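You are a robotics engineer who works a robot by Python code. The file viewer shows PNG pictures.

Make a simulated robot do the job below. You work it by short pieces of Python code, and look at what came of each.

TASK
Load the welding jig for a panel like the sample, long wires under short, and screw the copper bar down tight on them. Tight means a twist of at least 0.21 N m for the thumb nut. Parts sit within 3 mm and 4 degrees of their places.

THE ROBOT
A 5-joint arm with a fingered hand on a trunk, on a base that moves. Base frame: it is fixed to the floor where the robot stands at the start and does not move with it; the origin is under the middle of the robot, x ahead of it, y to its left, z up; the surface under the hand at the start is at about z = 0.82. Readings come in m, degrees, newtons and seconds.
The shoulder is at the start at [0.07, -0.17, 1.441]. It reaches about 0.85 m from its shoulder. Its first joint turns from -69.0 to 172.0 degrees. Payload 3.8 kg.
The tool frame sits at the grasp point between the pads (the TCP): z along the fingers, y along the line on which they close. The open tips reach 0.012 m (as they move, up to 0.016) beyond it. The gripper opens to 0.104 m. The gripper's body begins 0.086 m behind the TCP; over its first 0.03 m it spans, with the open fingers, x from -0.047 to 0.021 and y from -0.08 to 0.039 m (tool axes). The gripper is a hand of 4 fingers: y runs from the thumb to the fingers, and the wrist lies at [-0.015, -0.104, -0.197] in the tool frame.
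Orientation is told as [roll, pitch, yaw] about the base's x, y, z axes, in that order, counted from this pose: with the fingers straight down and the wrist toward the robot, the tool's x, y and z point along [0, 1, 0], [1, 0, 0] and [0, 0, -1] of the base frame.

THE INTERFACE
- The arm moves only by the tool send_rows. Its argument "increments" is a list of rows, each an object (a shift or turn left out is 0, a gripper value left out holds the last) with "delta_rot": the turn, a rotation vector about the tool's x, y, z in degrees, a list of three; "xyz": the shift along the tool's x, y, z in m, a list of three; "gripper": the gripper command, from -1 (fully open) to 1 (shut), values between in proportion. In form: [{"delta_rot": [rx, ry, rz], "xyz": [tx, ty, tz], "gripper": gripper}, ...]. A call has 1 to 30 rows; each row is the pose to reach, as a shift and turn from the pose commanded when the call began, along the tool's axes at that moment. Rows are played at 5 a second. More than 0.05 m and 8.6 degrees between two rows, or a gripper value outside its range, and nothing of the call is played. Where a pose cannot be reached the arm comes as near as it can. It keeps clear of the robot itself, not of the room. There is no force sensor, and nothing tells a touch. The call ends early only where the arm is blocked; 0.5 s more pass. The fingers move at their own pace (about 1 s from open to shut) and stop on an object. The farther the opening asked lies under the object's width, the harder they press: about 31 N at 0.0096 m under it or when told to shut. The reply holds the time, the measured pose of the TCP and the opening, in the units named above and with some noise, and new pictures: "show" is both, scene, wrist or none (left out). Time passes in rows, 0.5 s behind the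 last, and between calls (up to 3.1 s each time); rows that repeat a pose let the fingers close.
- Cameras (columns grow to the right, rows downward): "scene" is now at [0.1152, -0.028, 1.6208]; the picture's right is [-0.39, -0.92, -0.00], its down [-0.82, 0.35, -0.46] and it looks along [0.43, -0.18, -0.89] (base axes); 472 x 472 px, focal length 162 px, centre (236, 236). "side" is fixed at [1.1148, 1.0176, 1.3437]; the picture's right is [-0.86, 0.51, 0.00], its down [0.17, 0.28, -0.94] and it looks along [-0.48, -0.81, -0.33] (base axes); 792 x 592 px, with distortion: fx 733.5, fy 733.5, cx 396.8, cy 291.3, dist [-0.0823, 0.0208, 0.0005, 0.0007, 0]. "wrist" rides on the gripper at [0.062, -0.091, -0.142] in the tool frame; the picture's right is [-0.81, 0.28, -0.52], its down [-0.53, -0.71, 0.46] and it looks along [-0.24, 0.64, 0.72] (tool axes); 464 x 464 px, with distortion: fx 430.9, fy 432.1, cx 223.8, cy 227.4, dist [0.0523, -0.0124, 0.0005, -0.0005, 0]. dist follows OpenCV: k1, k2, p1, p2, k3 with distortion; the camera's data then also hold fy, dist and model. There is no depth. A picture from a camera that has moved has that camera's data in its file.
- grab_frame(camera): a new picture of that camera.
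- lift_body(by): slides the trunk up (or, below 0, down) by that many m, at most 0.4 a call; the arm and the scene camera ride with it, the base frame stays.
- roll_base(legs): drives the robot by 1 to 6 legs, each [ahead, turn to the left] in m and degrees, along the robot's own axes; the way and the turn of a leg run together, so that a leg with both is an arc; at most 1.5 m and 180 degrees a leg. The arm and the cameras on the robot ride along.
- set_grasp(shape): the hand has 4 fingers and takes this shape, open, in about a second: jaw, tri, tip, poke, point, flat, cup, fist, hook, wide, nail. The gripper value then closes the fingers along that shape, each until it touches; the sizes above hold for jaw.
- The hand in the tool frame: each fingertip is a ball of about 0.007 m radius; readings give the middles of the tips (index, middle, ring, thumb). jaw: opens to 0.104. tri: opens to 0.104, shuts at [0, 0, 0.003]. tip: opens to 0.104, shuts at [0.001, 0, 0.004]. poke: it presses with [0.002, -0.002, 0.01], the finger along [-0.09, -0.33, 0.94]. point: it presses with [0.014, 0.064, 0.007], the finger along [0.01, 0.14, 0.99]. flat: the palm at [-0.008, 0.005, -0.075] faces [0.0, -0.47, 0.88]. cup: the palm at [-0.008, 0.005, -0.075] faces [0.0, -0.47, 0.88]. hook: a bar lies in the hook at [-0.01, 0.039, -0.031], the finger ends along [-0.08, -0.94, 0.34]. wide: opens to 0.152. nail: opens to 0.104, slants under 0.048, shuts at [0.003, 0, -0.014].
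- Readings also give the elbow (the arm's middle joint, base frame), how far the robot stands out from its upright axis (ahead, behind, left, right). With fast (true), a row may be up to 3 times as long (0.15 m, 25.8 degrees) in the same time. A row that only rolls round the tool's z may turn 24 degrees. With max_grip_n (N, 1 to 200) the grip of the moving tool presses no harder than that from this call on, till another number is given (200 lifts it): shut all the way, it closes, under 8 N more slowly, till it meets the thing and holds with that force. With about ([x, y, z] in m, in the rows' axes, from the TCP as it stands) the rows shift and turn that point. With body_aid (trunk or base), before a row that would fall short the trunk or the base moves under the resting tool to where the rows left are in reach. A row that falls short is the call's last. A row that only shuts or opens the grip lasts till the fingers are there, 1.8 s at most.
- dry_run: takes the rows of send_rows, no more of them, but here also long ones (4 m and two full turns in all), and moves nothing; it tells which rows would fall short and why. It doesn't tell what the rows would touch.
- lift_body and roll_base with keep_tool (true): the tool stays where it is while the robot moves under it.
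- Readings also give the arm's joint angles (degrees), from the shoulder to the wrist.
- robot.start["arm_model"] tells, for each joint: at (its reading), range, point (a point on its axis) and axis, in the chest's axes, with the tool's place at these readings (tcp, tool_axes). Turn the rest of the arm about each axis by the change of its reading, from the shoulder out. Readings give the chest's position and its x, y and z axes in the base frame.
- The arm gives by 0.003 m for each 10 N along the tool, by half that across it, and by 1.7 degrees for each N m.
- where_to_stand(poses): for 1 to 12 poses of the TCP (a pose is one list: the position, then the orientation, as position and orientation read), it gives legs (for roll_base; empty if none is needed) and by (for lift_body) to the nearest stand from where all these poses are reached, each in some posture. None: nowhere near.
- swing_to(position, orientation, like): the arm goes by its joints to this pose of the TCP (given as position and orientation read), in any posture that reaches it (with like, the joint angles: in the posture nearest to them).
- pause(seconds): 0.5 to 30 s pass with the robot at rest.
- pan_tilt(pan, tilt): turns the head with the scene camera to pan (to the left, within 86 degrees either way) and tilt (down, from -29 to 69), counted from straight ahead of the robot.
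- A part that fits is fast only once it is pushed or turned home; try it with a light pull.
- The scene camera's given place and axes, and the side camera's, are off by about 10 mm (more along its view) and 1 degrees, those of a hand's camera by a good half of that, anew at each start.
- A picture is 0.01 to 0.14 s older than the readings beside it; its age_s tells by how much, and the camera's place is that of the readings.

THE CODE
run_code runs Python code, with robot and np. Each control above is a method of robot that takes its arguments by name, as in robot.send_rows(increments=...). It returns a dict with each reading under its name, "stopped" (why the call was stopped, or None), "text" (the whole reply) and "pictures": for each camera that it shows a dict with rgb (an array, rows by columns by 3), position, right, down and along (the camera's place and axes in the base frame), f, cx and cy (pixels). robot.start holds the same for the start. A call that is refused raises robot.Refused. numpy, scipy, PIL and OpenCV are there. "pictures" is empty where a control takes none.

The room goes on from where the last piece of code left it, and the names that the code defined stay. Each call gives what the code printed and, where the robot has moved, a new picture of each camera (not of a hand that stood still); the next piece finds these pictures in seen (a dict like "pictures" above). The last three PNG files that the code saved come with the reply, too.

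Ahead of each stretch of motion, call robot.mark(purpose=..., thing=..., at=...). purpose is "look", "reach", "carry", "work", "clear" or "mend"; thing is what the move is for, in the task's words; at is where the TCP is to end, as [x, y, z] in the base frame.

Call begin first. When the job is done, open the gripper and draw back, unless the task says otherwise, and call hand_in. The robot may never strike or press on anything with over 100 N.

Request:
begin()

```text
The code runs in /workdir/runs/start0.
time: 0.0
position: [0.3482, -0.4861, 0.9804]
orientation: [0.0, 0.1, 0.1]
gripper_width: 0.1037
shape: jaw
fingertips: [[0.0057, 0.0575, 0.0029], [-0.0104, 0.0589, 0.0042], [-0.0283, 0.0598, -0.0003], [0.0, -0.0591, 0.0017]]
joint angles: [-53.0, 86.6, 0.0, 97.3, 0.0, -7.3, 86.6]
elbow: [0.0703, -0.5063, 1.4062]
trunk travel left (down, up): [-0.894, 0.046]
robot x, y, heading: [0.0009, -0.0004, 0.1]
stands out: [0.424, 0.272, 0.309, 0.575]
chest position: [-0.0, -0.001, 1.441]
chest axes: [[1.0, 0.0, 0.0], [0.0, 1.0, 0.0003], [0.0, -0.0003, 1.0]]
head pan, tilt: [-22.9, 62.5]
at 0 s; pictures: scene, wrist, side
```

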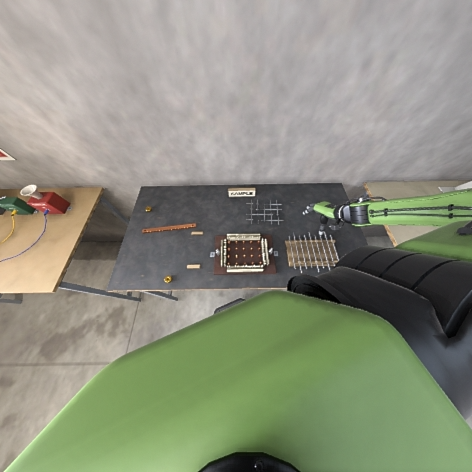

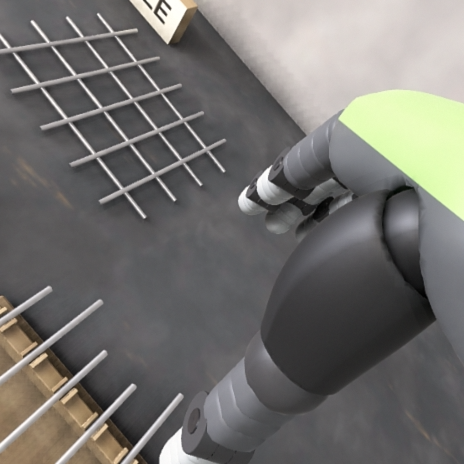

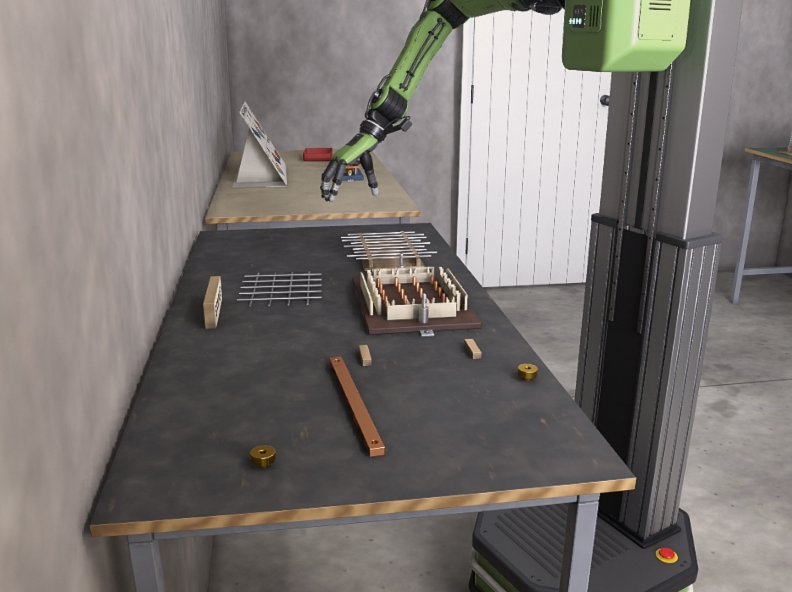

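```python
import cv2, json, os
from PIL import Image
print(os.getcwd())
print({k:v for k,v in robot.start.items() if k not in('pictures','text')})
P=robot.start['pictures']
for k,p in P.items():
    print(k,{a:b for a,b in p.items() if a!='rgb'})
def crop(rgb,x0,y0,x1,y1,s,name,interp=cv2.INTER_CUBIC):
    im=cv2.resize(rgb[y0:y1,x0:x1],None,fx=s,fy=s,interpolation=interp)
    Image.fromarray(im).save(name); return im
crop(P['scene']['rgb'],130,175,360,295,6,'a.png')
crop(P['side']['rgb'],190,210,560,480,4,'b.png');
```

```text
/workdir/runs/start0
{'stopped': None, 'time': 0.0, 'position': [0.3482, -0.4861, 0.9804], 'orientation': [0.0, 0.1, 0.1], 'gripper_width': 0.1037, 'shape': 'jaw', 'fingertips': [[0.0057, 0.0575, 0.0029], [-0.0104, 0.0589, 0.0042], [-0.0283, 0.0598, -0.0003], [0.0, -0.0591, 0.0017]], 'joint angles': [-53.0, 86.6, 0.0, 97.3, 0.0, -7.3, 86.6], 'elbow': [0.0703, -0.5063, 1.4062], 'trunk travel left (down, up)': [-0.894, 0.046], 'robot x, y, heading': [0.0009, -0.0004, 0.1], 'stands out': [0.424, 0.272, 0.309, 0.575], 'chest position': [-0.0, -0.001, 1.441], 'chest axes': [[1.0, 0.0, 0.0], [0.0, 1.0, 0.0003], [0.0, -0.0003, 1.0]], 'head pan, tilt': [-22.9, 62.5], 'arm_model': {'at': [-53.0, 86.6, 0.0, 97.34, 0.0, -7.35, 86.6], 'range': [[-66.0, 170.0], [-23.0, 147.0], [0.0, 0.0], [2.0, 144.0], [0.0, 0.0], [-115.0, 115.0], [-172.0, 172.0]], 'point': [[0.07, -0.1, 0.0001], [0.07, -0.1692, 0.0001], [0.0651, -0.2708, -0.0035], [0.0717, -0.5081, -0.0356], [0.1273, -0.5259, -0.1111], [0.2435, -0.5013, -0.2629], [0.2766, -0.5014, -0.3068]], 'axis': [[0.0, -1.0, 0.0003], [-0.6019, 0.0002, 0.7986], [0.0, 0.0, 0.0], [0.7972, -0.0592, 0.6008], [0.0, 0.0, 0.0], [0.7972, -0.0592, 0.6008], [0.6019, -0.0003, -0.7986]], 'slides': [False, False, False, False, False,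 False, False], 'tcp': [0.348, -0.4864, -0.4601], 'tool_axes': [[0.0, 1.0, -0.0004], [1.0, 0.0, 0.0001], [0.0001, -0.0004, -1.0]]}}
scene {'position': array([ 0.1152, -0.028 ,  1.6208]), 'right': array([-3.890e-01, -9.212e-01, -3.000e-04]), 'down': array([-0.8171,  0.3452, -0.4617]), 'along': array([ 0.4254, -0.1794, -0.887 ]), 'f': 162.0, 'cx': 236.0, 'cy': 236.0, 'age_s': 0.021}
wrist {'position': array([ 0.2571, -0.4257,  1.1236]), 'right': array([ 0.2748, -0.8112,  0.5161]), 'down': array([-0.7145, -0.5316, -0.4549]), 'along': array([ 0.6434, -0.2438, -0.7257]), 'f': 430.9, 'cx': 223.8, 'cy': 227.4, 'fy': 432.1, 'dist': array([ 0.0523, -0.0124,  0.0005, -0.0005,  0.    ]), 'model': 'radial', 'age_s': 0.031}
side {'position': array([1.1148, 1.0176, 1.3437]), 'right': array([-0.8595,  0.5111,  0.    ]), 'down': array([ 0.1679,  0.2823, -0.9445]), 'along': array([-0.4827, -0.8119, -0.3285]), 'f': 733.5, 'cx': 396.8, 'cy': 291.3, 'fy': 733.5, 'dist': array([-0.0823,  0.0208,  0.0005,  0.0007,  0.    ]), 'model': 'radial', 'age_s': 0.099}
at 0 s; pictures: a.png, b.png
```

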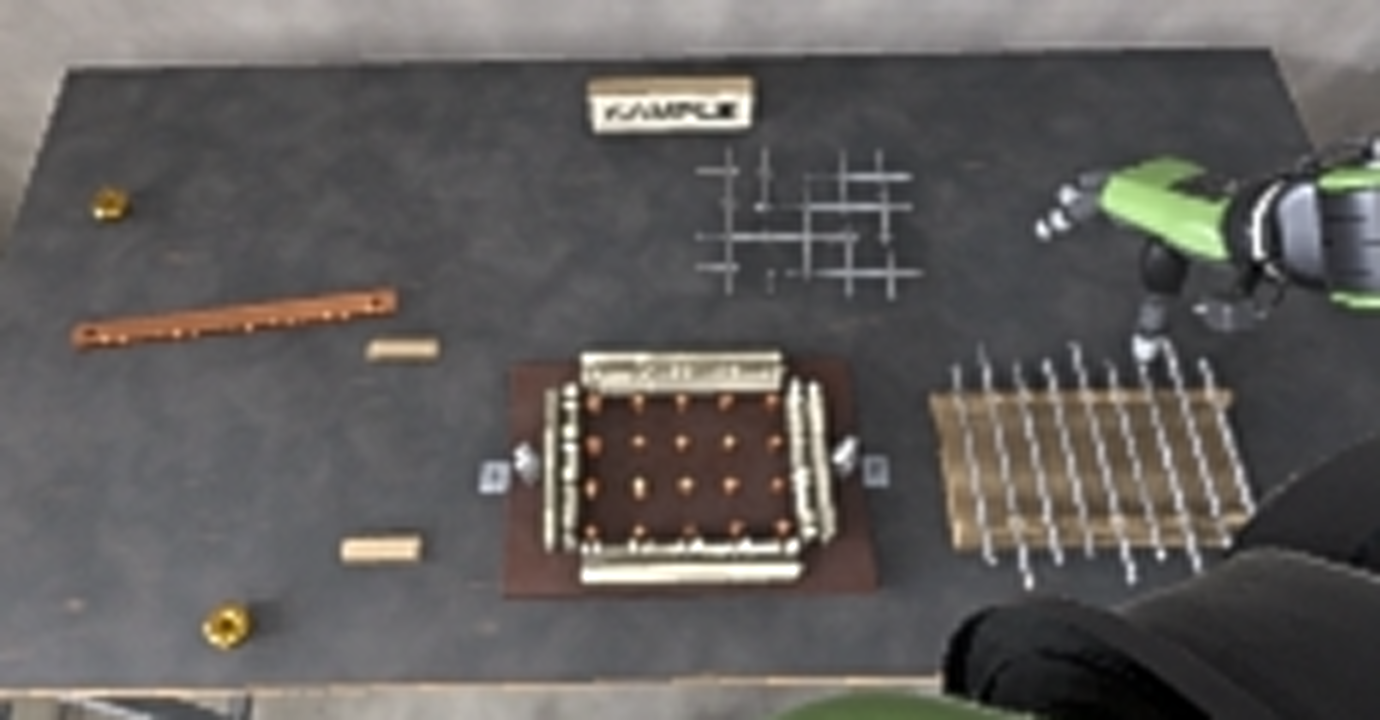

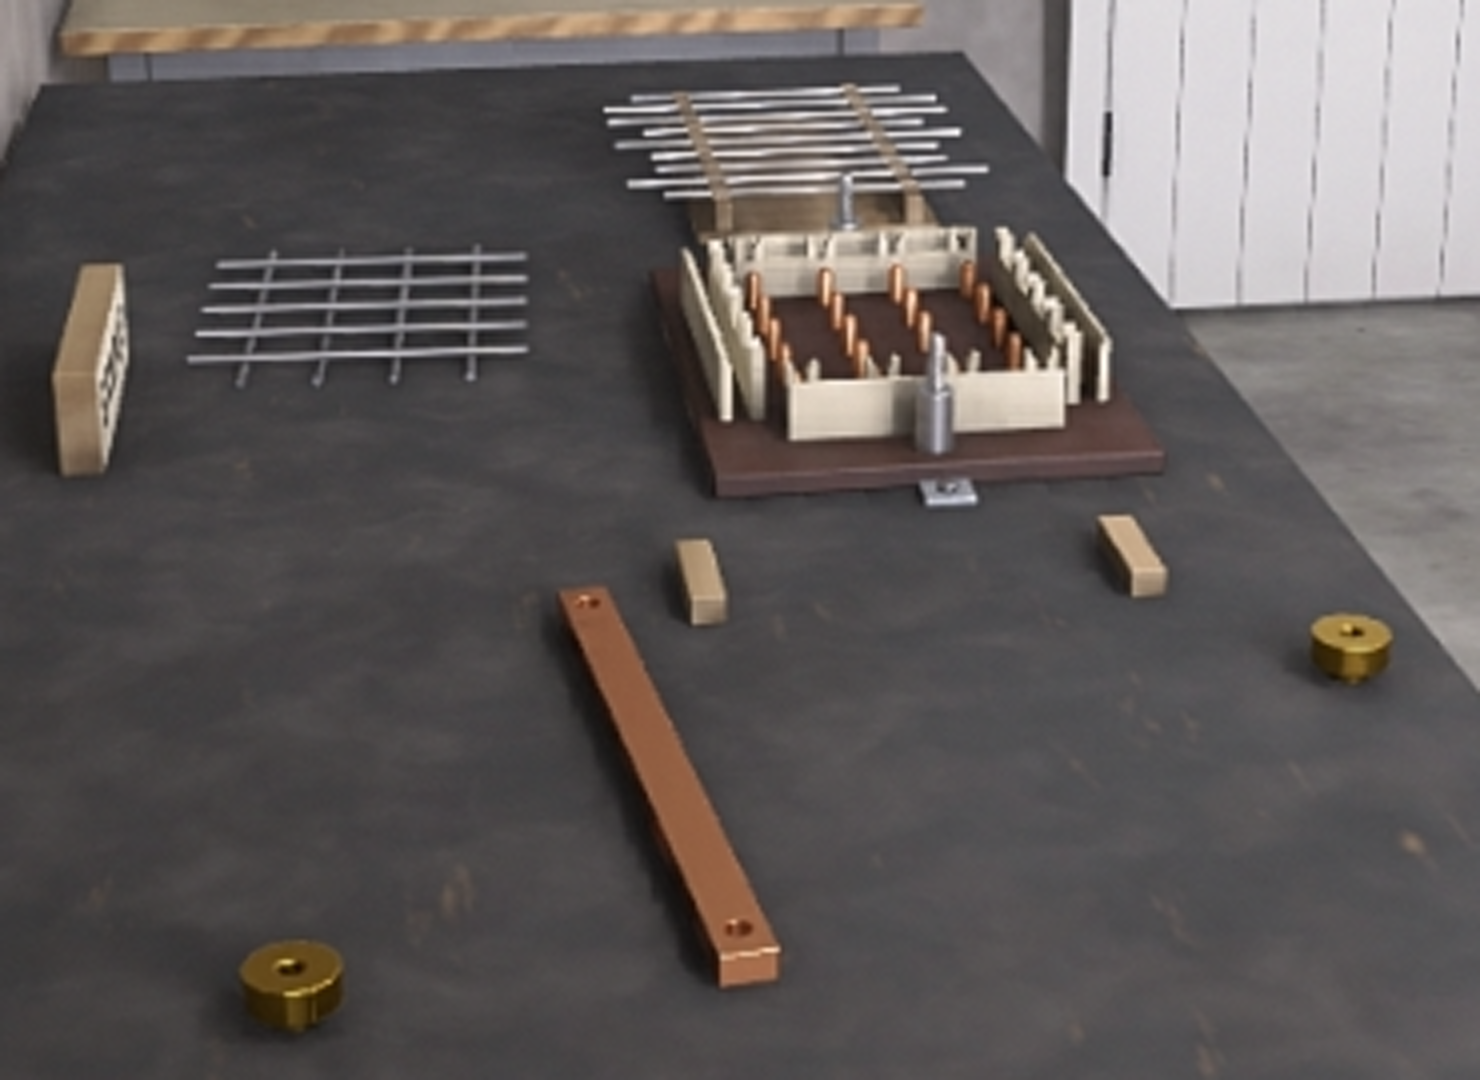

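```python
from scipy.spatial.transform import Rotation as Rot
np.set_printoptions(precision=4,suppress=True,linewidth=160)
def grab(cam,n=1):
    ims=[];p=None
    for i in range(n):
        r=robot.grab_frame(camera=cam); p=r['pictures'][cam]; ims.append(p['rgb'].astype(np.float32))
    p=dict(p); p['rgb']=np.clip(np.mean(ims,0)+.5,0,255).astype(np.uint8); p['r']={k:v for k,v in r.items() if k not in('pictures','text')}
    return p
def Kd(p):
    K=np.array([[p['f'],0,p['cx']],[0,p.get('fy',p['f']),p['cy']],[0,0,1.]]); d=np.array(p.get('dist',np.zeros(5)),float)
    return K,d
def camR(p):
    R=np.array([p['right'],p['down'],p['along']],float).T
    u,s,vt=np.linalg.svd(R); return u@vt
def ray(p,uv):
    K,d=Kd(p); uv=np.array(uv,float).reshape(-1,1,2)
    n=cv2.undistortPoints(uv,K,d).reshape(-1,2)
    v=np.c_[n,np.ones(len(n))]@camR(p).T
    return v/np.linalg.norm(v,axis=1,keepdims=True)
def onz(p,uv,z):
    v=ray(p,uv); o=np.array(p['position']); t=(z-o[2])/v[:,2]
    return o+v*t[:,None]
def proj(p,X):
    K,d=Kd(p); X=np.array(X,float).reshape(-1,3); c=(X-np.array(p['position']))@camR(p)
    return cv2.projectPoints(c,np.zeros(3),np.zeros(3),K,d)[0].reshape(-1,2)
def tri(obs):
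    A=np.zeros((3,3));b=np.zeros(3)
    for p,uv in obs:
        v=ray(p,uv)[0]; M=np.eye(3)-np.outer(v,v); A+=M; b+=M@np.array(p['position'])
    X=np.linalg.solve(A,b)
    return X,[proj(p,X)[0]-np.array(uv) for p,uv in obs]
S0=grab('scene',8); D0=grab('side',8); W0=grab('wrist',8)
print(S0['r'])
crop(D0['rgb'],330,220,500,345,9,'a.png',cv2.INTER_LANCZOS4)
crop(S0['rgb'],200,220,350,285,10,'b.png',cv2.INTER_LANCZOS4)
crop(W0['rgb'],0,0,464,464,2.5,'c.png');
```

```text
{'stopped': None, 'taken': ''}
at 0 s; pictures: a.png, b.png, c.png
```

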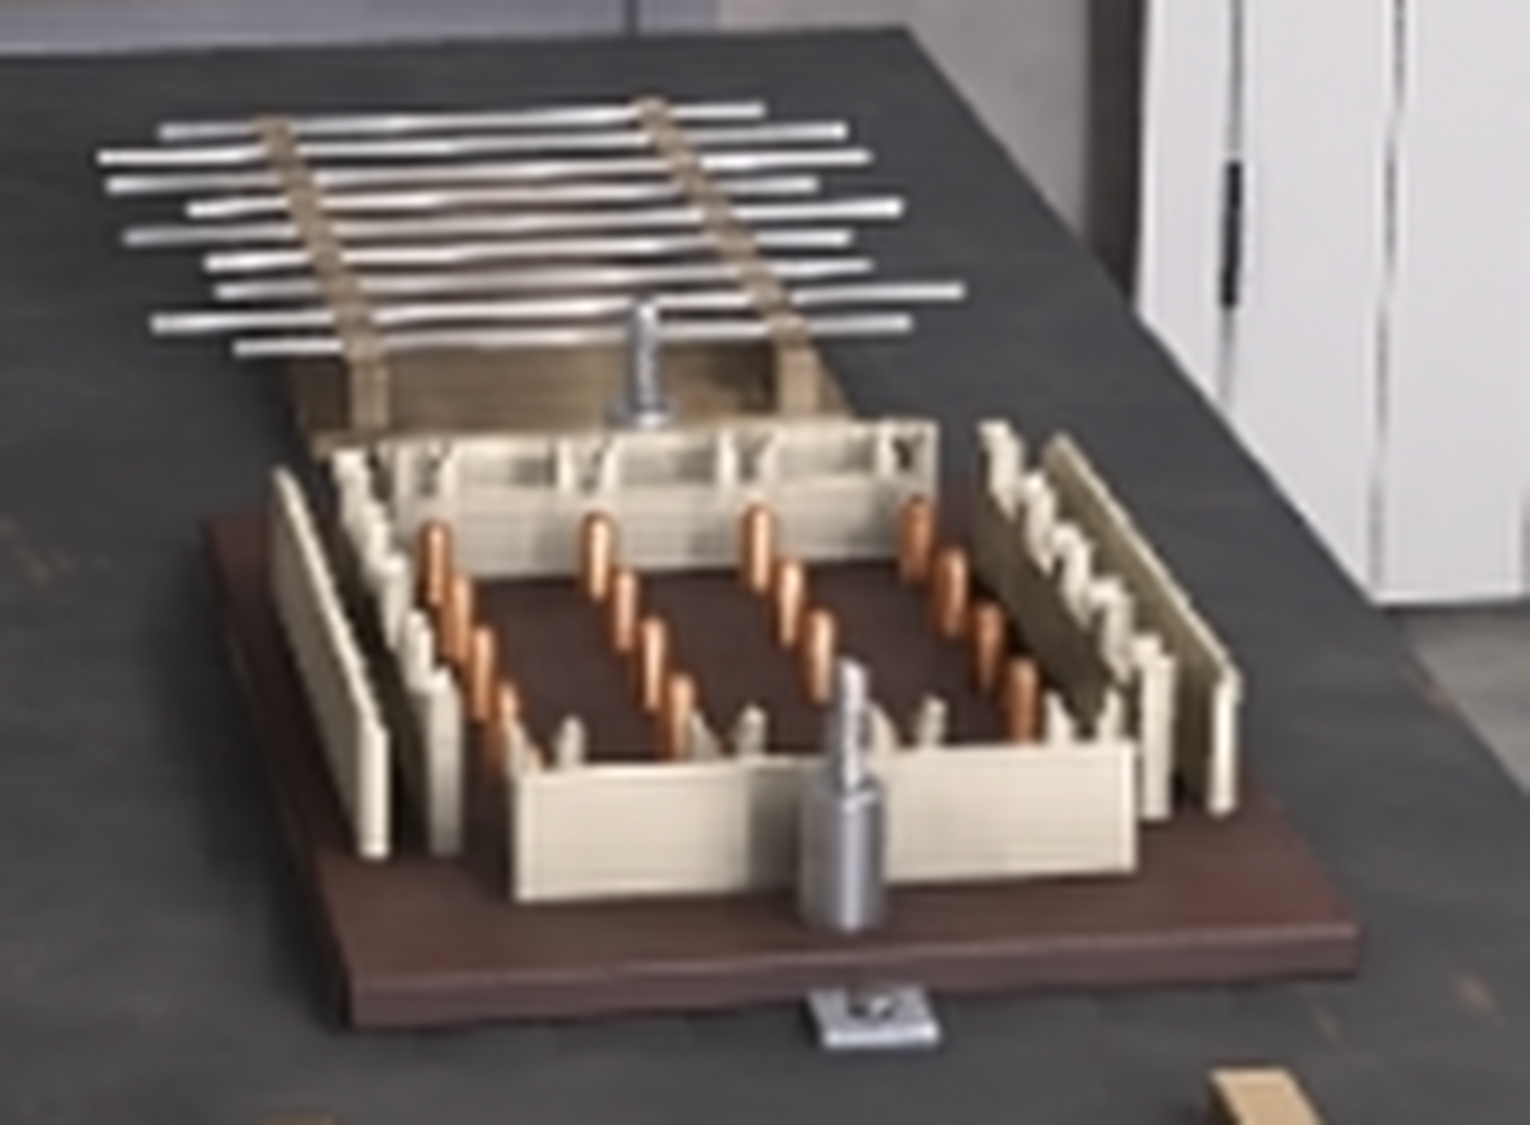

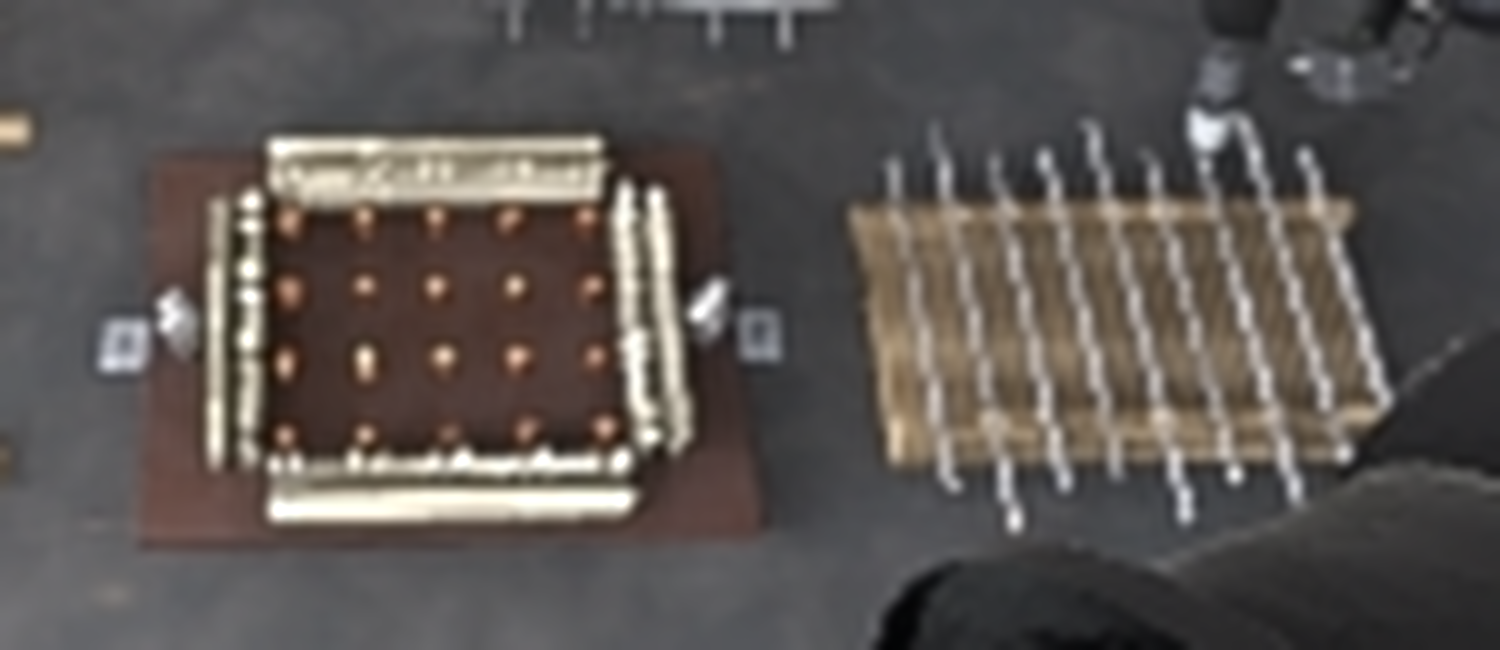

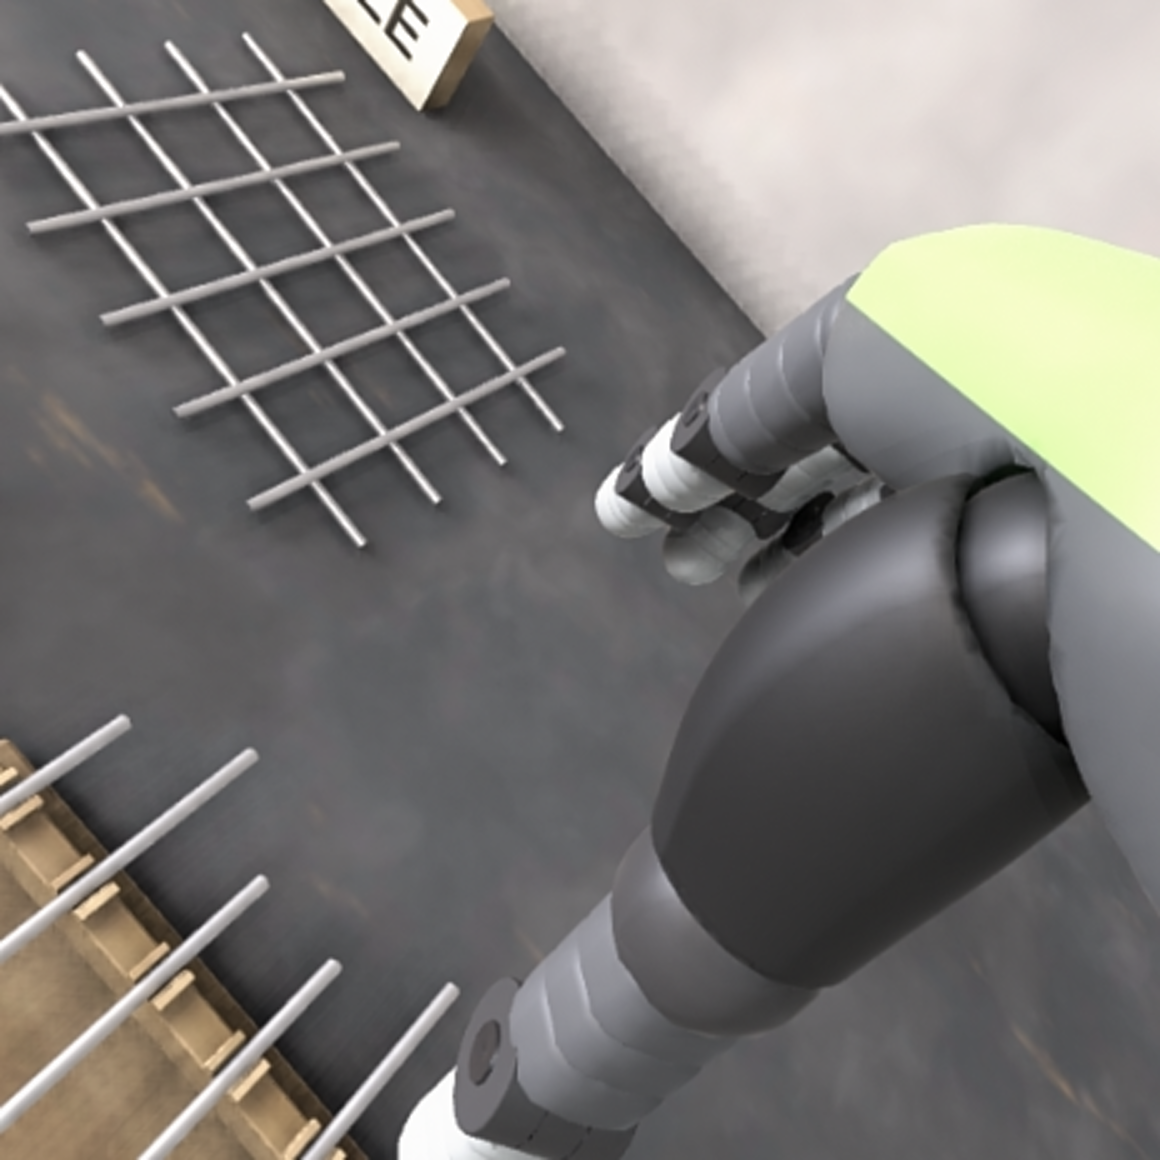

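```python
def s_a(x,y): return (130+(x+.5)/6-.5,175+(y+.5)/6-.5)
def d_a(x,y): return (190+(x+.5)/4-.5,210+(y+.5)/4-.5)
def s_b(x,y): return (200+(x+.5)/10-.5,220+(y+.5)/10-.5)
def d_b(x,y): return (330+(x+.5)/9-.5,220+(y+.5)/9-.5)
pts={'nutFar':(s_a(110,200),d_a(291,967)),'nutNear':(s_a(226,625),d_a(1351,631)),
'barH_L':(s_a(90,334),d_a(738,929)),'barH_R':(s_a(376,300),d_a(587,601)),
'studL':(s_b(168,295),d_b(850,662)),'studR':(s_b(722,285),d_b(645,303)),
'plate_NL':(s_b(137,540),d_b(1360,922)),'plate_FL':(s_b(155,155),d_b(350,978)),'plate_FR':(s_b(715,150),d_b(205,520)),
'tabL':(s_b(124,343),d_b(872,1005)),
'w1far':(s_b(893,160),d_b(236,348)),'w1near':(s_b(952,490),d_b(912,323)),
'w2far':(s_b(936,125),d_b(152,324)),'w2near':(s_b(1016,528),d_b(963,290)),
'w5far':(s_b(1090,122),d_b(124,237)),'w5near':(s_b(1187,522),d_b(902,207)),
'w9far':(s_b(1305,150),d_b(161,132)),
'el_FR':(s_b(588,215),d_b(436,522)),'el_NR':(s_b(606,426),d_b(917,498)),
'tabFR':(s_a(1270,48),d_a(42,86)),
}
for k,(a,b) in pts.items():
    X,e=tri([(S0,a),(D0,b)]); print(k,X,np.round(e,1).ravel())
AM=robot.start['arm_model']
idx=[0,1,3,5,6]
q0=np.array(AM['at'])[idx]; AX=np.array(AM['axis'])[idx]; AX/=np.linalg.norm(AX,axis=1,keepdims=True); PT=np.array(AM['point'])[idx]
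QR=np.array(AM['range'])[idx]
TCP0=np.array(AM['tcp']); R0=np.array(AM['tool_axes']).T
def fk(q,full=False):
    R=np.eye(3);t=np.zeros(3);js=[]
    for i in range(5):
        js.append((R@PT[i]+t,R@AX[i]))
        Ri=Rot.from_rotvec(AX[i]*np.radians(q[i]-q0[i])).as_matrix()
        t=R@(PT[i]-Ri@PT[i])+t; R=R@Ri
    if full: return R@TCP0+t,R@R0,js
    return R@TCP0+t,R@R0
print(fk(q0)); print(fk([0,0,0,0,0],True))
print(robot.start['text'])
```

```text
nutFar [0.8523 0.2258 0.8475] [-0.3  1.3 -5.4 -3. ]
nutNear [0.3983 0.2082 0.8469] [-0.6  1.2 -3.8 -0.6]
barH_L [0.7125 0.2696 0.8405] [-0.5  1.2 -4.9 -1.9]
barH_R [0.6425 0.0167 0.8446] [-0.3  1.2 -3.7 -2. ]
studL [ 0.4265 -0.0548  0.9   ] [-0.4  1.4 -3.5 -1.4]
studR [ 0.3269 -0.3016  0.9007] [-0.4  1.5 -3.  -1.5]
plate_NL [0.3368 0.0004 0.8428] [-0.6  1.5 -4.  -1. ]
plate_FL [ 0.5306 -0.0784  0.8443] [-0.3  1.3 -3.5 -1.7]
plate_FR [ 0.4165 -0.3593  0.844 ] [-0.3  1.1 -2.4 -1.4]
tabL [ 0.4381 -0.0274  0.8363] [-0.4  1.3 -3.6 -1.3]
w1far [ 0.3678 -0.4353  0.8613] [-0.3  1.2 -2.3 -1.4]
w1near [ 0.204  -0.3685  0.8593] [-0.3  1.2 -2.4 -1. ]
w2far [ 0.3764 -0.4669  0.8615] [-0.3  1.3 -2.5 -1.6]
w2near [ 0.1764 -0.3861  0.8598] [-0.3  1.3 -2.4 -1. ]
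w5far [ 0.3459 -0.543   0.8624] [-0.3  1.2 -2.3 -1.5]
w5near [ 0.1469 -0.4612  0.861 ] [-0.3  1.4 -2.4 -1.1]
w9far [ 0.287  -0.6366  0.8631] [-0.4  1.3 -2.3 -1.6]
el_FR [ 0.4004 -0.2718  0.865 ] [-0.3  1.1 -2.5 -1.3]
el_NR [ 0.295  -0.2285  0.8652] [-0.4  1.3 -2.9 -1.1]
tabFR [ 0.5792 -0.9691  0.8381] [-0.3  1.1 -1.7 -1.7]
(array([ 0.348 , -0.4864, -0.4601]), array([[ 0.    ,  1.    ,  0.0001],
       [ 1.    ,  0.    , -0.0004],
       [-0.0004,  0.0001, -1.    ]]))
(array([ 0.0348, -0.1543, -0.8432]), array([[-0.0002,  0.7987, -0.6017],
       [ 1.    , -0.    , -0.0004],
       [-0.0003, -0.6017, -0.7987]]), [(array([ 0.07  , -0.1   ,  0.0001]), array([ 0.    , -1.    ,  0.0003])), (array([ 0.07  , -0.1692,  0.0001]), array([-1.    , -0.    , -0.0001])), (array([ 0.0996, -0.1692, -0.3394]), array([ 0.0001, -1.    ,  0.0002])), (array([ 0.0701, -0.1693, -0.6228]), array([ 0.0001, -1.    ,  0.0002])), (array([ 0.07  , -0.1693, -0.6778]), array([ 0.0002, -0.0003, -1.    ]))])
time: 0.0
position: [0.3482, -0.4861, 0.9804]
orientation: [0.0, 0.1, 0.1]
gripper_width: 0.1037
shape: jaw
fingertips: [[0.0057, 0.0575, 0.0029], [-0.0104, 0.0589, 0.0042], [-0.0283, 0.0598, -0.0003], [0.0, -0.0591, 0.0017]]
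joint angles: [-53.0, 86.6, 0.0, 97.3, 0.0, -7.3, 86.6]
elbow: [0.0703, -0.5063, 1.4062]
trunk travel left (down, up): [-0.894, 0.046]
robot x, y, heading: [0.0009, -0.0004, 0.1]
stands out: [0.424, 0.272, 0.309, 0.575]
chest position: [-0.0, -0.001, 1.441]
chest axes: [[1.0, 0.0, 0.0], [0.0, 1.0, 0.0003], [0.0, -0.0003, 1.0]]
head pan, tilt: [-22.9, 62.5]
at 0 s; pictures: none, as the robot has not moved
```

```python
from scipy.optimize import least_squares
RB=np.array([[0,1,0],[1,0,0],[0,0,-1.]]).T
def ori2R(o): return Rot.from_euler('xyz',o,degrees=True).as_matrix()@RB
def R2ori(R): return Rot.from_matrix(R@RB.T).as_euler('xyz',degrees=True)
def Rz(a): return Rot.from_euler('z',a,degrees=True).as_matrix()
# analytic IK with trunk
pz,Rz0,js0=fk([0,0,0,0,0],True)
SH=np.array([0.07,-0.1692,0]); 
WR_t=Rz0.T@(js0[3][0]-pz); A7_t=Rz0.T@js0[4][1]
print(WR_t,A7_t)
def wrap(a): return (a+180)%360-180
def ik_res(p,R,h,base=(0,0,0)):
    Rb=Rz(base[2]); pl=Rb.T@(np.array(p)-np.array([base[0],base[1],h])); Rl=Rb.T@R
    W=pl+Rl@WR_t-SH; a=Rl@A7_t
    E0=js0[2][0]-SH; F0=js0[3][0]-js0[2][0]
    out=[]
    n0=np.cross(W,a); 
    if np.linalg.norm(n0)<1e-6: return [None]*4
    n0/=np.linalg.norm(n0)
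    for s in(1,-1):
        n=s*n0
        # n = R1(q1) R2(q2) [0,-1,0]
        for br in(0,1):
            q2=np.degrees(np.arccos(np.clip(-n[1],-1,1)))*(1 if br==0 else -1)
            m=Rot.from_rotvec(np.array([-1,0,0])*np.radians(q2)).apply([0,-1,0])
            q1=np.degrees(np.arctan2(n[2],n[0])-np.arctan2(m[2],m[0])); q1=wrap(q1)
            R12=Rot.from_rotvec(np.array([0,-1,0])*np.radians(q1))*Rot.from_rotvec(np.array([-1,0,0])*np.radians(q2))
            Wl=R12.inv().apply(W); al=R12.inv().apply(a)
            d=Wl-E0; res=np.hypot(d[0],d[2])-np.hypot(F0[0],F0[2])
            q4=wrap(np.degrees(np.arctan2(d[2],d[0])-np.arctan2(F0[2],F0[0])))
            q46=np.degrees(np.arctan2(al[2],al[0])+np.pi/2); q6=wrap(q46-q4)
            R5=(R12*Rot.from_rotvec(np.array([0,-1,0])*np.radians(q46))).as_matrix()
            M=R5.T@Rl@Rz0.T; q7=-np.degrees(np.arctan2(M[1,0],M[0,0]))
            out.append((res,np.array([q1,q2,q4,q6,q7])))
    return out
def ik_all(p,R,base=(0,0,0),hs=np.arange(0.9,1.62,0.02),lim=True):
    rs=[ik_res(p,R,h,base) for h in hs]; sol=[]
    for b in range(4):
        for i in range(len(hs)-1):
            A,B=rs[i][b],rs[i+1][b]
            if A is None or B is None: continue
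            if A[0]*B[0]<=0 and np.abs(wrap(A[1]-B[1])).max()<40:
                lo,hi=hs[i],hs[i+1]; flo=A[0]
                for _ in range(10):
                    m=(lo+hi)/2; f=ik_res(p,R,m,base)[b]
                    if f[0]*flo<=0: hi=m
                    else: lo=m;flo=f[0]
                q=f[1]
                if (not lim) or (np.all(q>=QR[:,0]) and np.all(q<=QR[:,1])): sol.append((m,q))
    return sol
print(ik_all([0.3482,-0.4861,0.9804],ori2R([0,0,0])))
for name,p in dict(rack1=[.286,-.402,.862],rack9=[.205,-.603,.862],jig=[.377,-.178,.865],studL=[.4265,-.055,.89],studR=[.327,-.30,.89],bar=[.678,.143,.835],nutN=[.398,.208,.84],nutF=[.852,.226,.84]).items():
    print(name)
    for yaw in range(-112,181,30):
        s=ik_all(p,ori2R([0,0,yaw]))
        if s: print('   ',yaw,[(round(h,3),np.round(q).tolist()) for h,q in s])
```

```text
[-0.015  -0.1044 -0.1973] [0.     0.6018 0.7986]
[(np.float64(1.4405664062500003), array([-53.0007,  86.652 ,  97.3345,  -7.3334,  86.6647]))]
rack1
    -82 [(np.float64(1.315), [-25.0, 41.0, 125.0, -100.0, 100.0])]
    -22 [(np.float64(1.357), [-48.0, 61.0, 117.0, -42.0, 78.0])]
    8 [(np.float64(1.354), [-55.0, 74.0, 109.0, -14.0, 67.0])]
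    38 [(np.float64(1.338), [-60.0, 87.0, 102.0, 10.0, 55.0])]
rack9
    -112 [(np.float64(1.545), [-2.0, 35.0, 37.0, -49.0, 109.0])]
    -82 [(np.float64(1.524), [-18.0, 39.0, 55.0, -36.0, 95.0])]
    -52 [(np.float64(1.416), [-48.0, 62.0, 82.0, -24.0, 103.0])]
    -22 [(np.float64(1.416), [-48.0, 62.0, 71.0, 5.0, 79.0])]
    8 [(np.float64(1.37), [-55.0, 72.0, 65.0, 30.0, 65.0])]
    38 [(np.float64(1.315), [-62.0, 83.0, 58.0, 54.0, 50.0])]
jig
    68 [(np.float64(0.921), [-3.0, 145.0, 127.0, 37.0, 106.0]), (np.float64(1.071), [-27.0, 137.0, 134.0, 12.0, 89.0])]
studL
studR
    -22 [(np.float64(1.401), [-30.0, 28.0, 120.0, -59.0, 43.0])]
    8 [(np.float64(1.285), [-53.0, 92.0, 135.0, -40.0, 86.0])]
    38 [(np.float64(1.305), [-56.0, 98.0, 123.0, -11.0, 67.0])]
    68 [(np.float64(1.299), [-59.0, 111.0, 114.0, 13.0, 53.0])]
    98 [(np.float64(1.291), [-64.0, 126.0, 107.0, 30.0, 37.0])]
bar
nutN
nutF
at 0 s; pictures: none, as the robot has not moved
```

```python
crop(D0['rgb'],420,0,792,592,2.2,'a.png')
crop(S0['rgb'],0,160,472,400,3,'b.png')
U=np.array([0.3746,0.9272,0]); V=np.array([0.9272,-0.3746,0])
def vu(X): X=np.array(X); return np.c_[X.reshape(-1,3)@V,X.reshape(-1,3)@U,X.reshape(-1,3)[:,2]]
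print(vu(onz(S0,[(107,290),(141,186),(342,182.5),(200,289),(280,287.5)],0.825)))
print(vu(onz(D0,[(635,478),(91,527),(430,223),(200,231)],0.825)))
print(vu(onz(D0,[(474,530),(478,570),(560,590),(696,570),(690,520)],0.25)))
try:
    print(robot.where_to_stand(poses=[[.286,-.402,.862,0,0,68],[.205,-.603,.862,0,0,68],[.377,-.178,.865,0,0,68],[.377,-.178,.865,0,0,-22]])['text'])
except Exception as e: print(e)
try:
    print(robot.where_to_stand(poses=[[.286,-.402,.862,0,0,-112],[.205,-.603,.862,0,0,-112],[.377,-.178,.865,0,0,-112],[.377,-.178,.865,0,0,-22]])['text'])
except Exception as e: print(e)
```

```text
[[ 0.2538  0.6243  0.825 ]
 [ 0.9133  0.632   0.825 ]
 [ 0.9235 -0.704   0.825 ]
 [ 0.2514  0.1857  0.825 ]
 [ 0.2524 -0.1938  0.825 ]]
[[ 0.2392  0.6357  0.825 ]
 [ 0.8917  0.637   0.825 ]
 [ 0.2364 -0.7033  0.825 ]
 [ 0.9002 -0.7148  0.825 ]]
[[ 0.2552 -0.0276  0.25  ]
 [ 0.281   0.1092  0.25  ]
 [ 0.1261  0.1985  0.25  ]
 [-0.1911  0.192   0.25  ]
 [-0.2702  0.0244  0.25  ]]
legs: None
by: None
legs: None
by: None
at 0 s; pictures: scene, wrist, side, a.png, b.png
```

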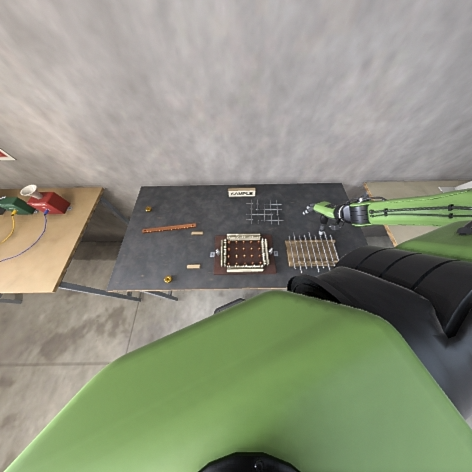

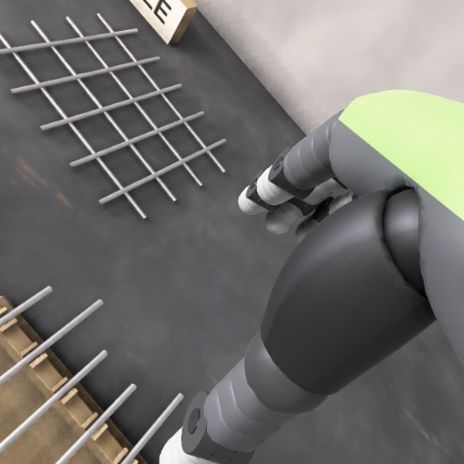

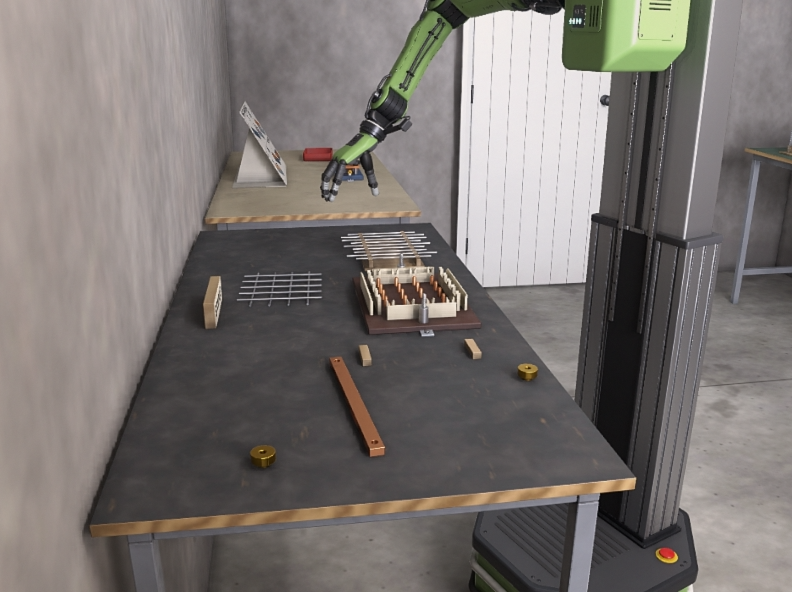

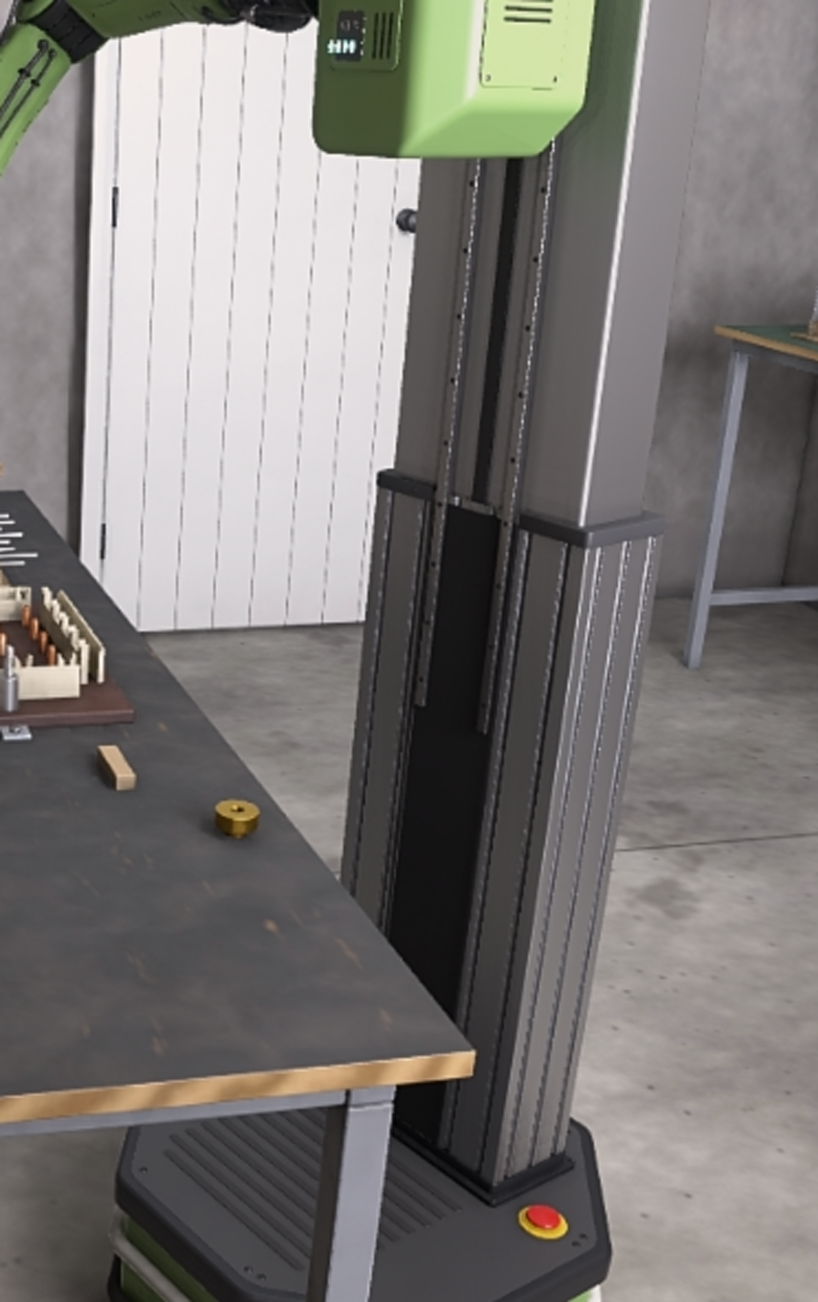

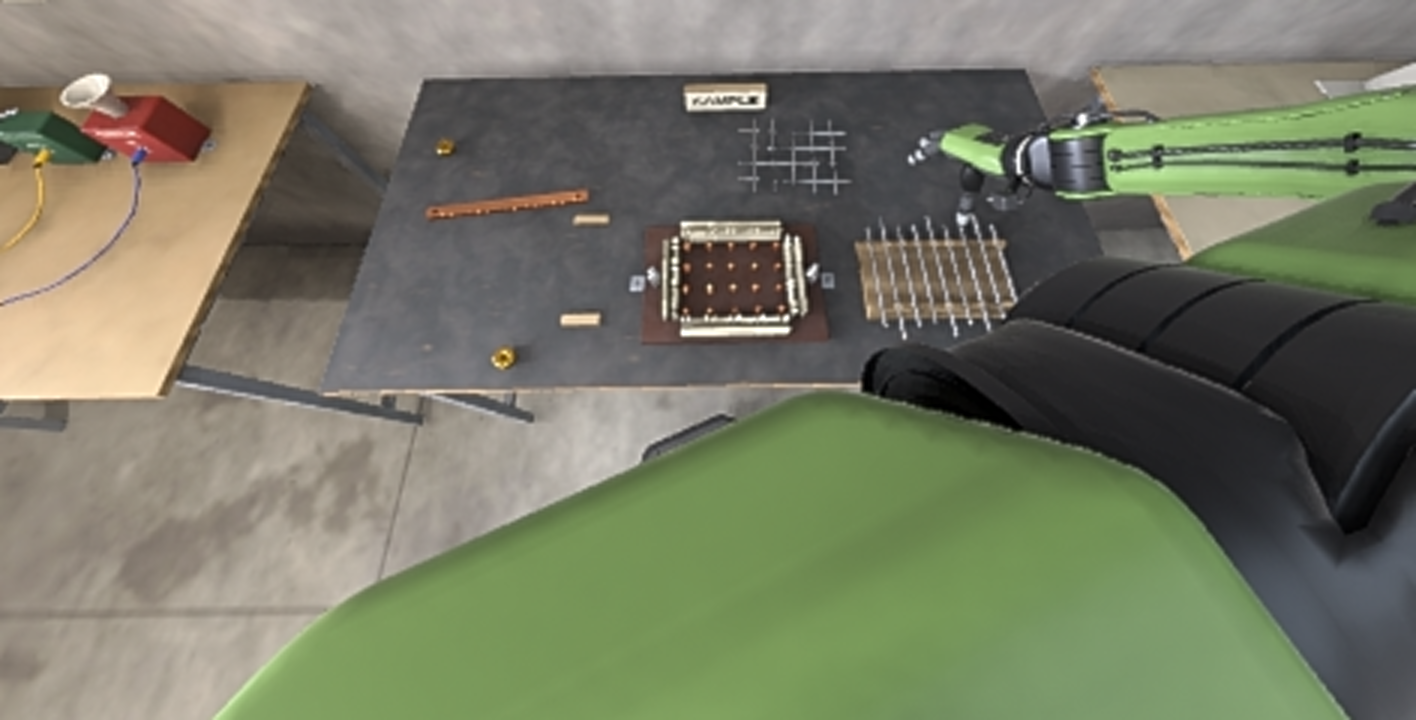

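```python
E0=js0[2][0]-SH; F0=js0[3][0]-js0[2][0]; LF=np.hypot(F0[0],F0[2])
def vik(P,Rl,dzs=np.arange(-0.85,0.0,0.01),margin=0):
    # P: (N,2) xy in robot frame, Rl: (3,3) or (N,3,3). returns list arrays dz (N,), q (N,5) for the best (q2<~130) branch
    P=np.asarray(P,float); N=len(P)
    Rl=np.broadcast_to(Rl,(N,3,3))
    Wb=np.c_[P,np.zeros(N)]+Rl@WR_t-SH; a=Rl@A7_t
    W=Wb[:,None,:]+np.array([0,0,1.])*dzs[None,:,None]; a=np.broadcast_to(a[:,None,:],W.shape)
    n0=np.cross(W,a); n0/=np.linalg.norm(n0,axis=-1,keepdims=True)+1e-12
    best=np.full(N,-1e9); DZ=np.full(N,np.nan); Q=np.full((N,5),np.nan)
    for s in(1,-1):
      n=s*n0
      for br in (1,-1):
        q2=np.arccos(np.clip(-n[...,1],-1,1))*br
        q1=np.arctan2(n[...,2],n[...,0])-np.pi/2*br; q1=(q1+np.pi)%(2*np.pi)-np.pi
        c1,s1,c2,s2=np.cos(q1),np.sin(q1),np.cos(q2),np.sin(q2)
        ex=np.stack([c1,0*c1,s1],-1); ez=np.stack([-s1*c2,s2,c1*c2],-1); ey=np.cross(ez,ex)
        dx=(W*ex).sum(-1)-E0[0]; dz=(W*ez).sum(-1)-E0[2]
        res=np.hypot(dx,dz)-LF
        q4=np.arctan2(dz,dx)-np.arctan2(F0[2],F0[0]); q46=np.arctan2((a*ez).sum(-1),(a*ex).sum(-1))+np.pi/2
        tx=(Rl@Rz0.T)[:,None,:,0]
        ex5=ex*np.cos(q46)[...,None]+ez*np.sin(q46)[...,None]
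        q7=-np.arctan2((tx*ey).sum(-1),(tx*ex5).sum(-1))
        q=wrap(np.degrees(np.stack([q1,q2,q4,q46-q4,q7],-1)))
        cr=(res[:,:-1]*res[:,1:]<=0)&(np.abs(q[:,:-1]-q[:,1:]).max(-1)<40)
        t=res[:,:-1]/(res[:,:-1]-res[:,1:]+1e-15)
        qq=q[:,:-1]+t[...,None]*(q[:,1:]-q[:,:-1]); dd=dzs[:-1]+t*(dzs[1]-dzs[0])
        m=np.minimum(qq-QR[:,0],QR[:,1]-qq).min(-1)
        ok=cr&(m>=margin)
        sc=np.where(ok,-dd,-1e9)   # prefer the highest trunk
        j=sc.argmax(1); i=np.arange(N); b=sc[i,j]>best
        best[b]=sc[i,j][b]; DZ[b]=dd[i,j][b]; Q[b]=qq[i,j][b]
    return DZ,Q
print(vik([[0.3482,-0.4861]],ori2R([0,0,0])))
import matplotlib; matplotlib.use('Agg'); import matplotlib.pyplot as plt
xs=np.arange(-0.3,0.85,0.015); ys=np.arange(-0.95,0.45,0.015); G=np.stack(np.meshgrid(xs,ys,indexing='ij'),-1).reshape(-1,2)
fig,axs=plt.subplots(3,4,figsize=(20,13))
for ax,yaw in zip(axs.ravel(),[-150,-120,-90,-60,-30,-15,0,15,30,60,90,120]):
    dz,q=vik(G,ori2R([0,0,yaw]),margin=1)
    h=(0.865-dz).reshape(len(xs),len(ys))
    im=ax.pcolormesh(ys,xs,h,vmin=1.0,vmax=1.6,cmap='turbo'); cs=ax.contour(ys,xs,h,[1.2,1.25,1.3,1.35,1.4,1.45,1.485],colors='k',linewidths=.5); ax.clabel(cs,fontsize=7)
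    ax.invert_xaxis(); ax.set_aspect('equal'); ax.set_title(str(yaw)); ax.grid()
plt.tight_layout(); plt.savefig('a.png',dpi=80); plt.close()
```

```text
(array([-0.4602]), array([[-53.0007,  86.6508,  97.3342,  -7.3331,  86.6635]]))
Traceback (most recent call last):
  File "code6", line 35, in <module>
    import matplotlib; matplotlib.use('Agg'); import matplotlib.pyplot as plt
    ^^^^^^^^^^^^^^^^^
ModuleNotFoundError: No module named 'matplotlib'
at 0 s; pictures: none, as the robot has not moved
```

```python
xs=np.arange(-0.3,0.85,0.02); ys=np.arange(-0.95,0.45,0.02); G=np.stack(np.meshgrid(xs,ys,indexing='ij'),-1).reshape(-1,2)
def mapimg(h,title,vmin=1.1,vmax=1.6):
    v=np.clip((np.floor(h/0.05)*0.05-vmin)/(vmax-vmin),0,1); im=cv2.applyColorMap((np.nan_to_num(v)*255).astype(np.uint8),cv2.COLORMAP_TURBO)[...,::-1].copy()
    im[np.isnan(h)]=255; im=im[::-1,::-1]; im=cv2.resize(im,None,fx=6,fy=6,interpolation=cv2.INTER_NEAREST)
    for x in np.arange(-0.2,0.81,0.2):
        r=int((xs[-1]-x)/0.02*6+3); cv2.line(im,(0,r),(im.shape[1],r),(150,150,150),1); cv2.putText(im,'%.1f'%x,(0,r-2),0,.4,(0,0,0))
    for y in np.arange(-0.8,0.41,0.2):
        c=int((ys[-1]-y)/0.02*6+3); cv2.line(im,(c,0),(c,im.shape[0]),(150,150,150),1); cv2.putText(im,'%.1f'%y,(c,im.shape[0]-3),0,.4,(0,0,0))
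    cv2.putText(im,title,(40,20),0,.7,(0,0,0),2); cv2.rectangle(im,(0,0),(im.shape[1]-1,im.shape[0]-1),(0,0,0)); return im
ims=[]
for yaw in [-150,-120,-90,-60,-30,-15,0,15,30,60,90,120]:
    dz,q=vik(G,ori2R([0,0,yaw]),margin=1)
    ims.append(mapimg((0.865-dz).reshape(len(xs),len(ys)),str(yaw)))
leg=mapimg(np.tile(np.linspace(1.1,1.6,len(ys)),(len(xs),1))[:,::-1],'1.1..1.6')[:30]
im=np.vstack([np.hstack(ims[i*4:i*4+4]) for i in range(3)]+[np.hstack([leg]*4)])
Image.fromarray(im).save('a.png')
```

```text
at 0 s; pictures: a.png
```

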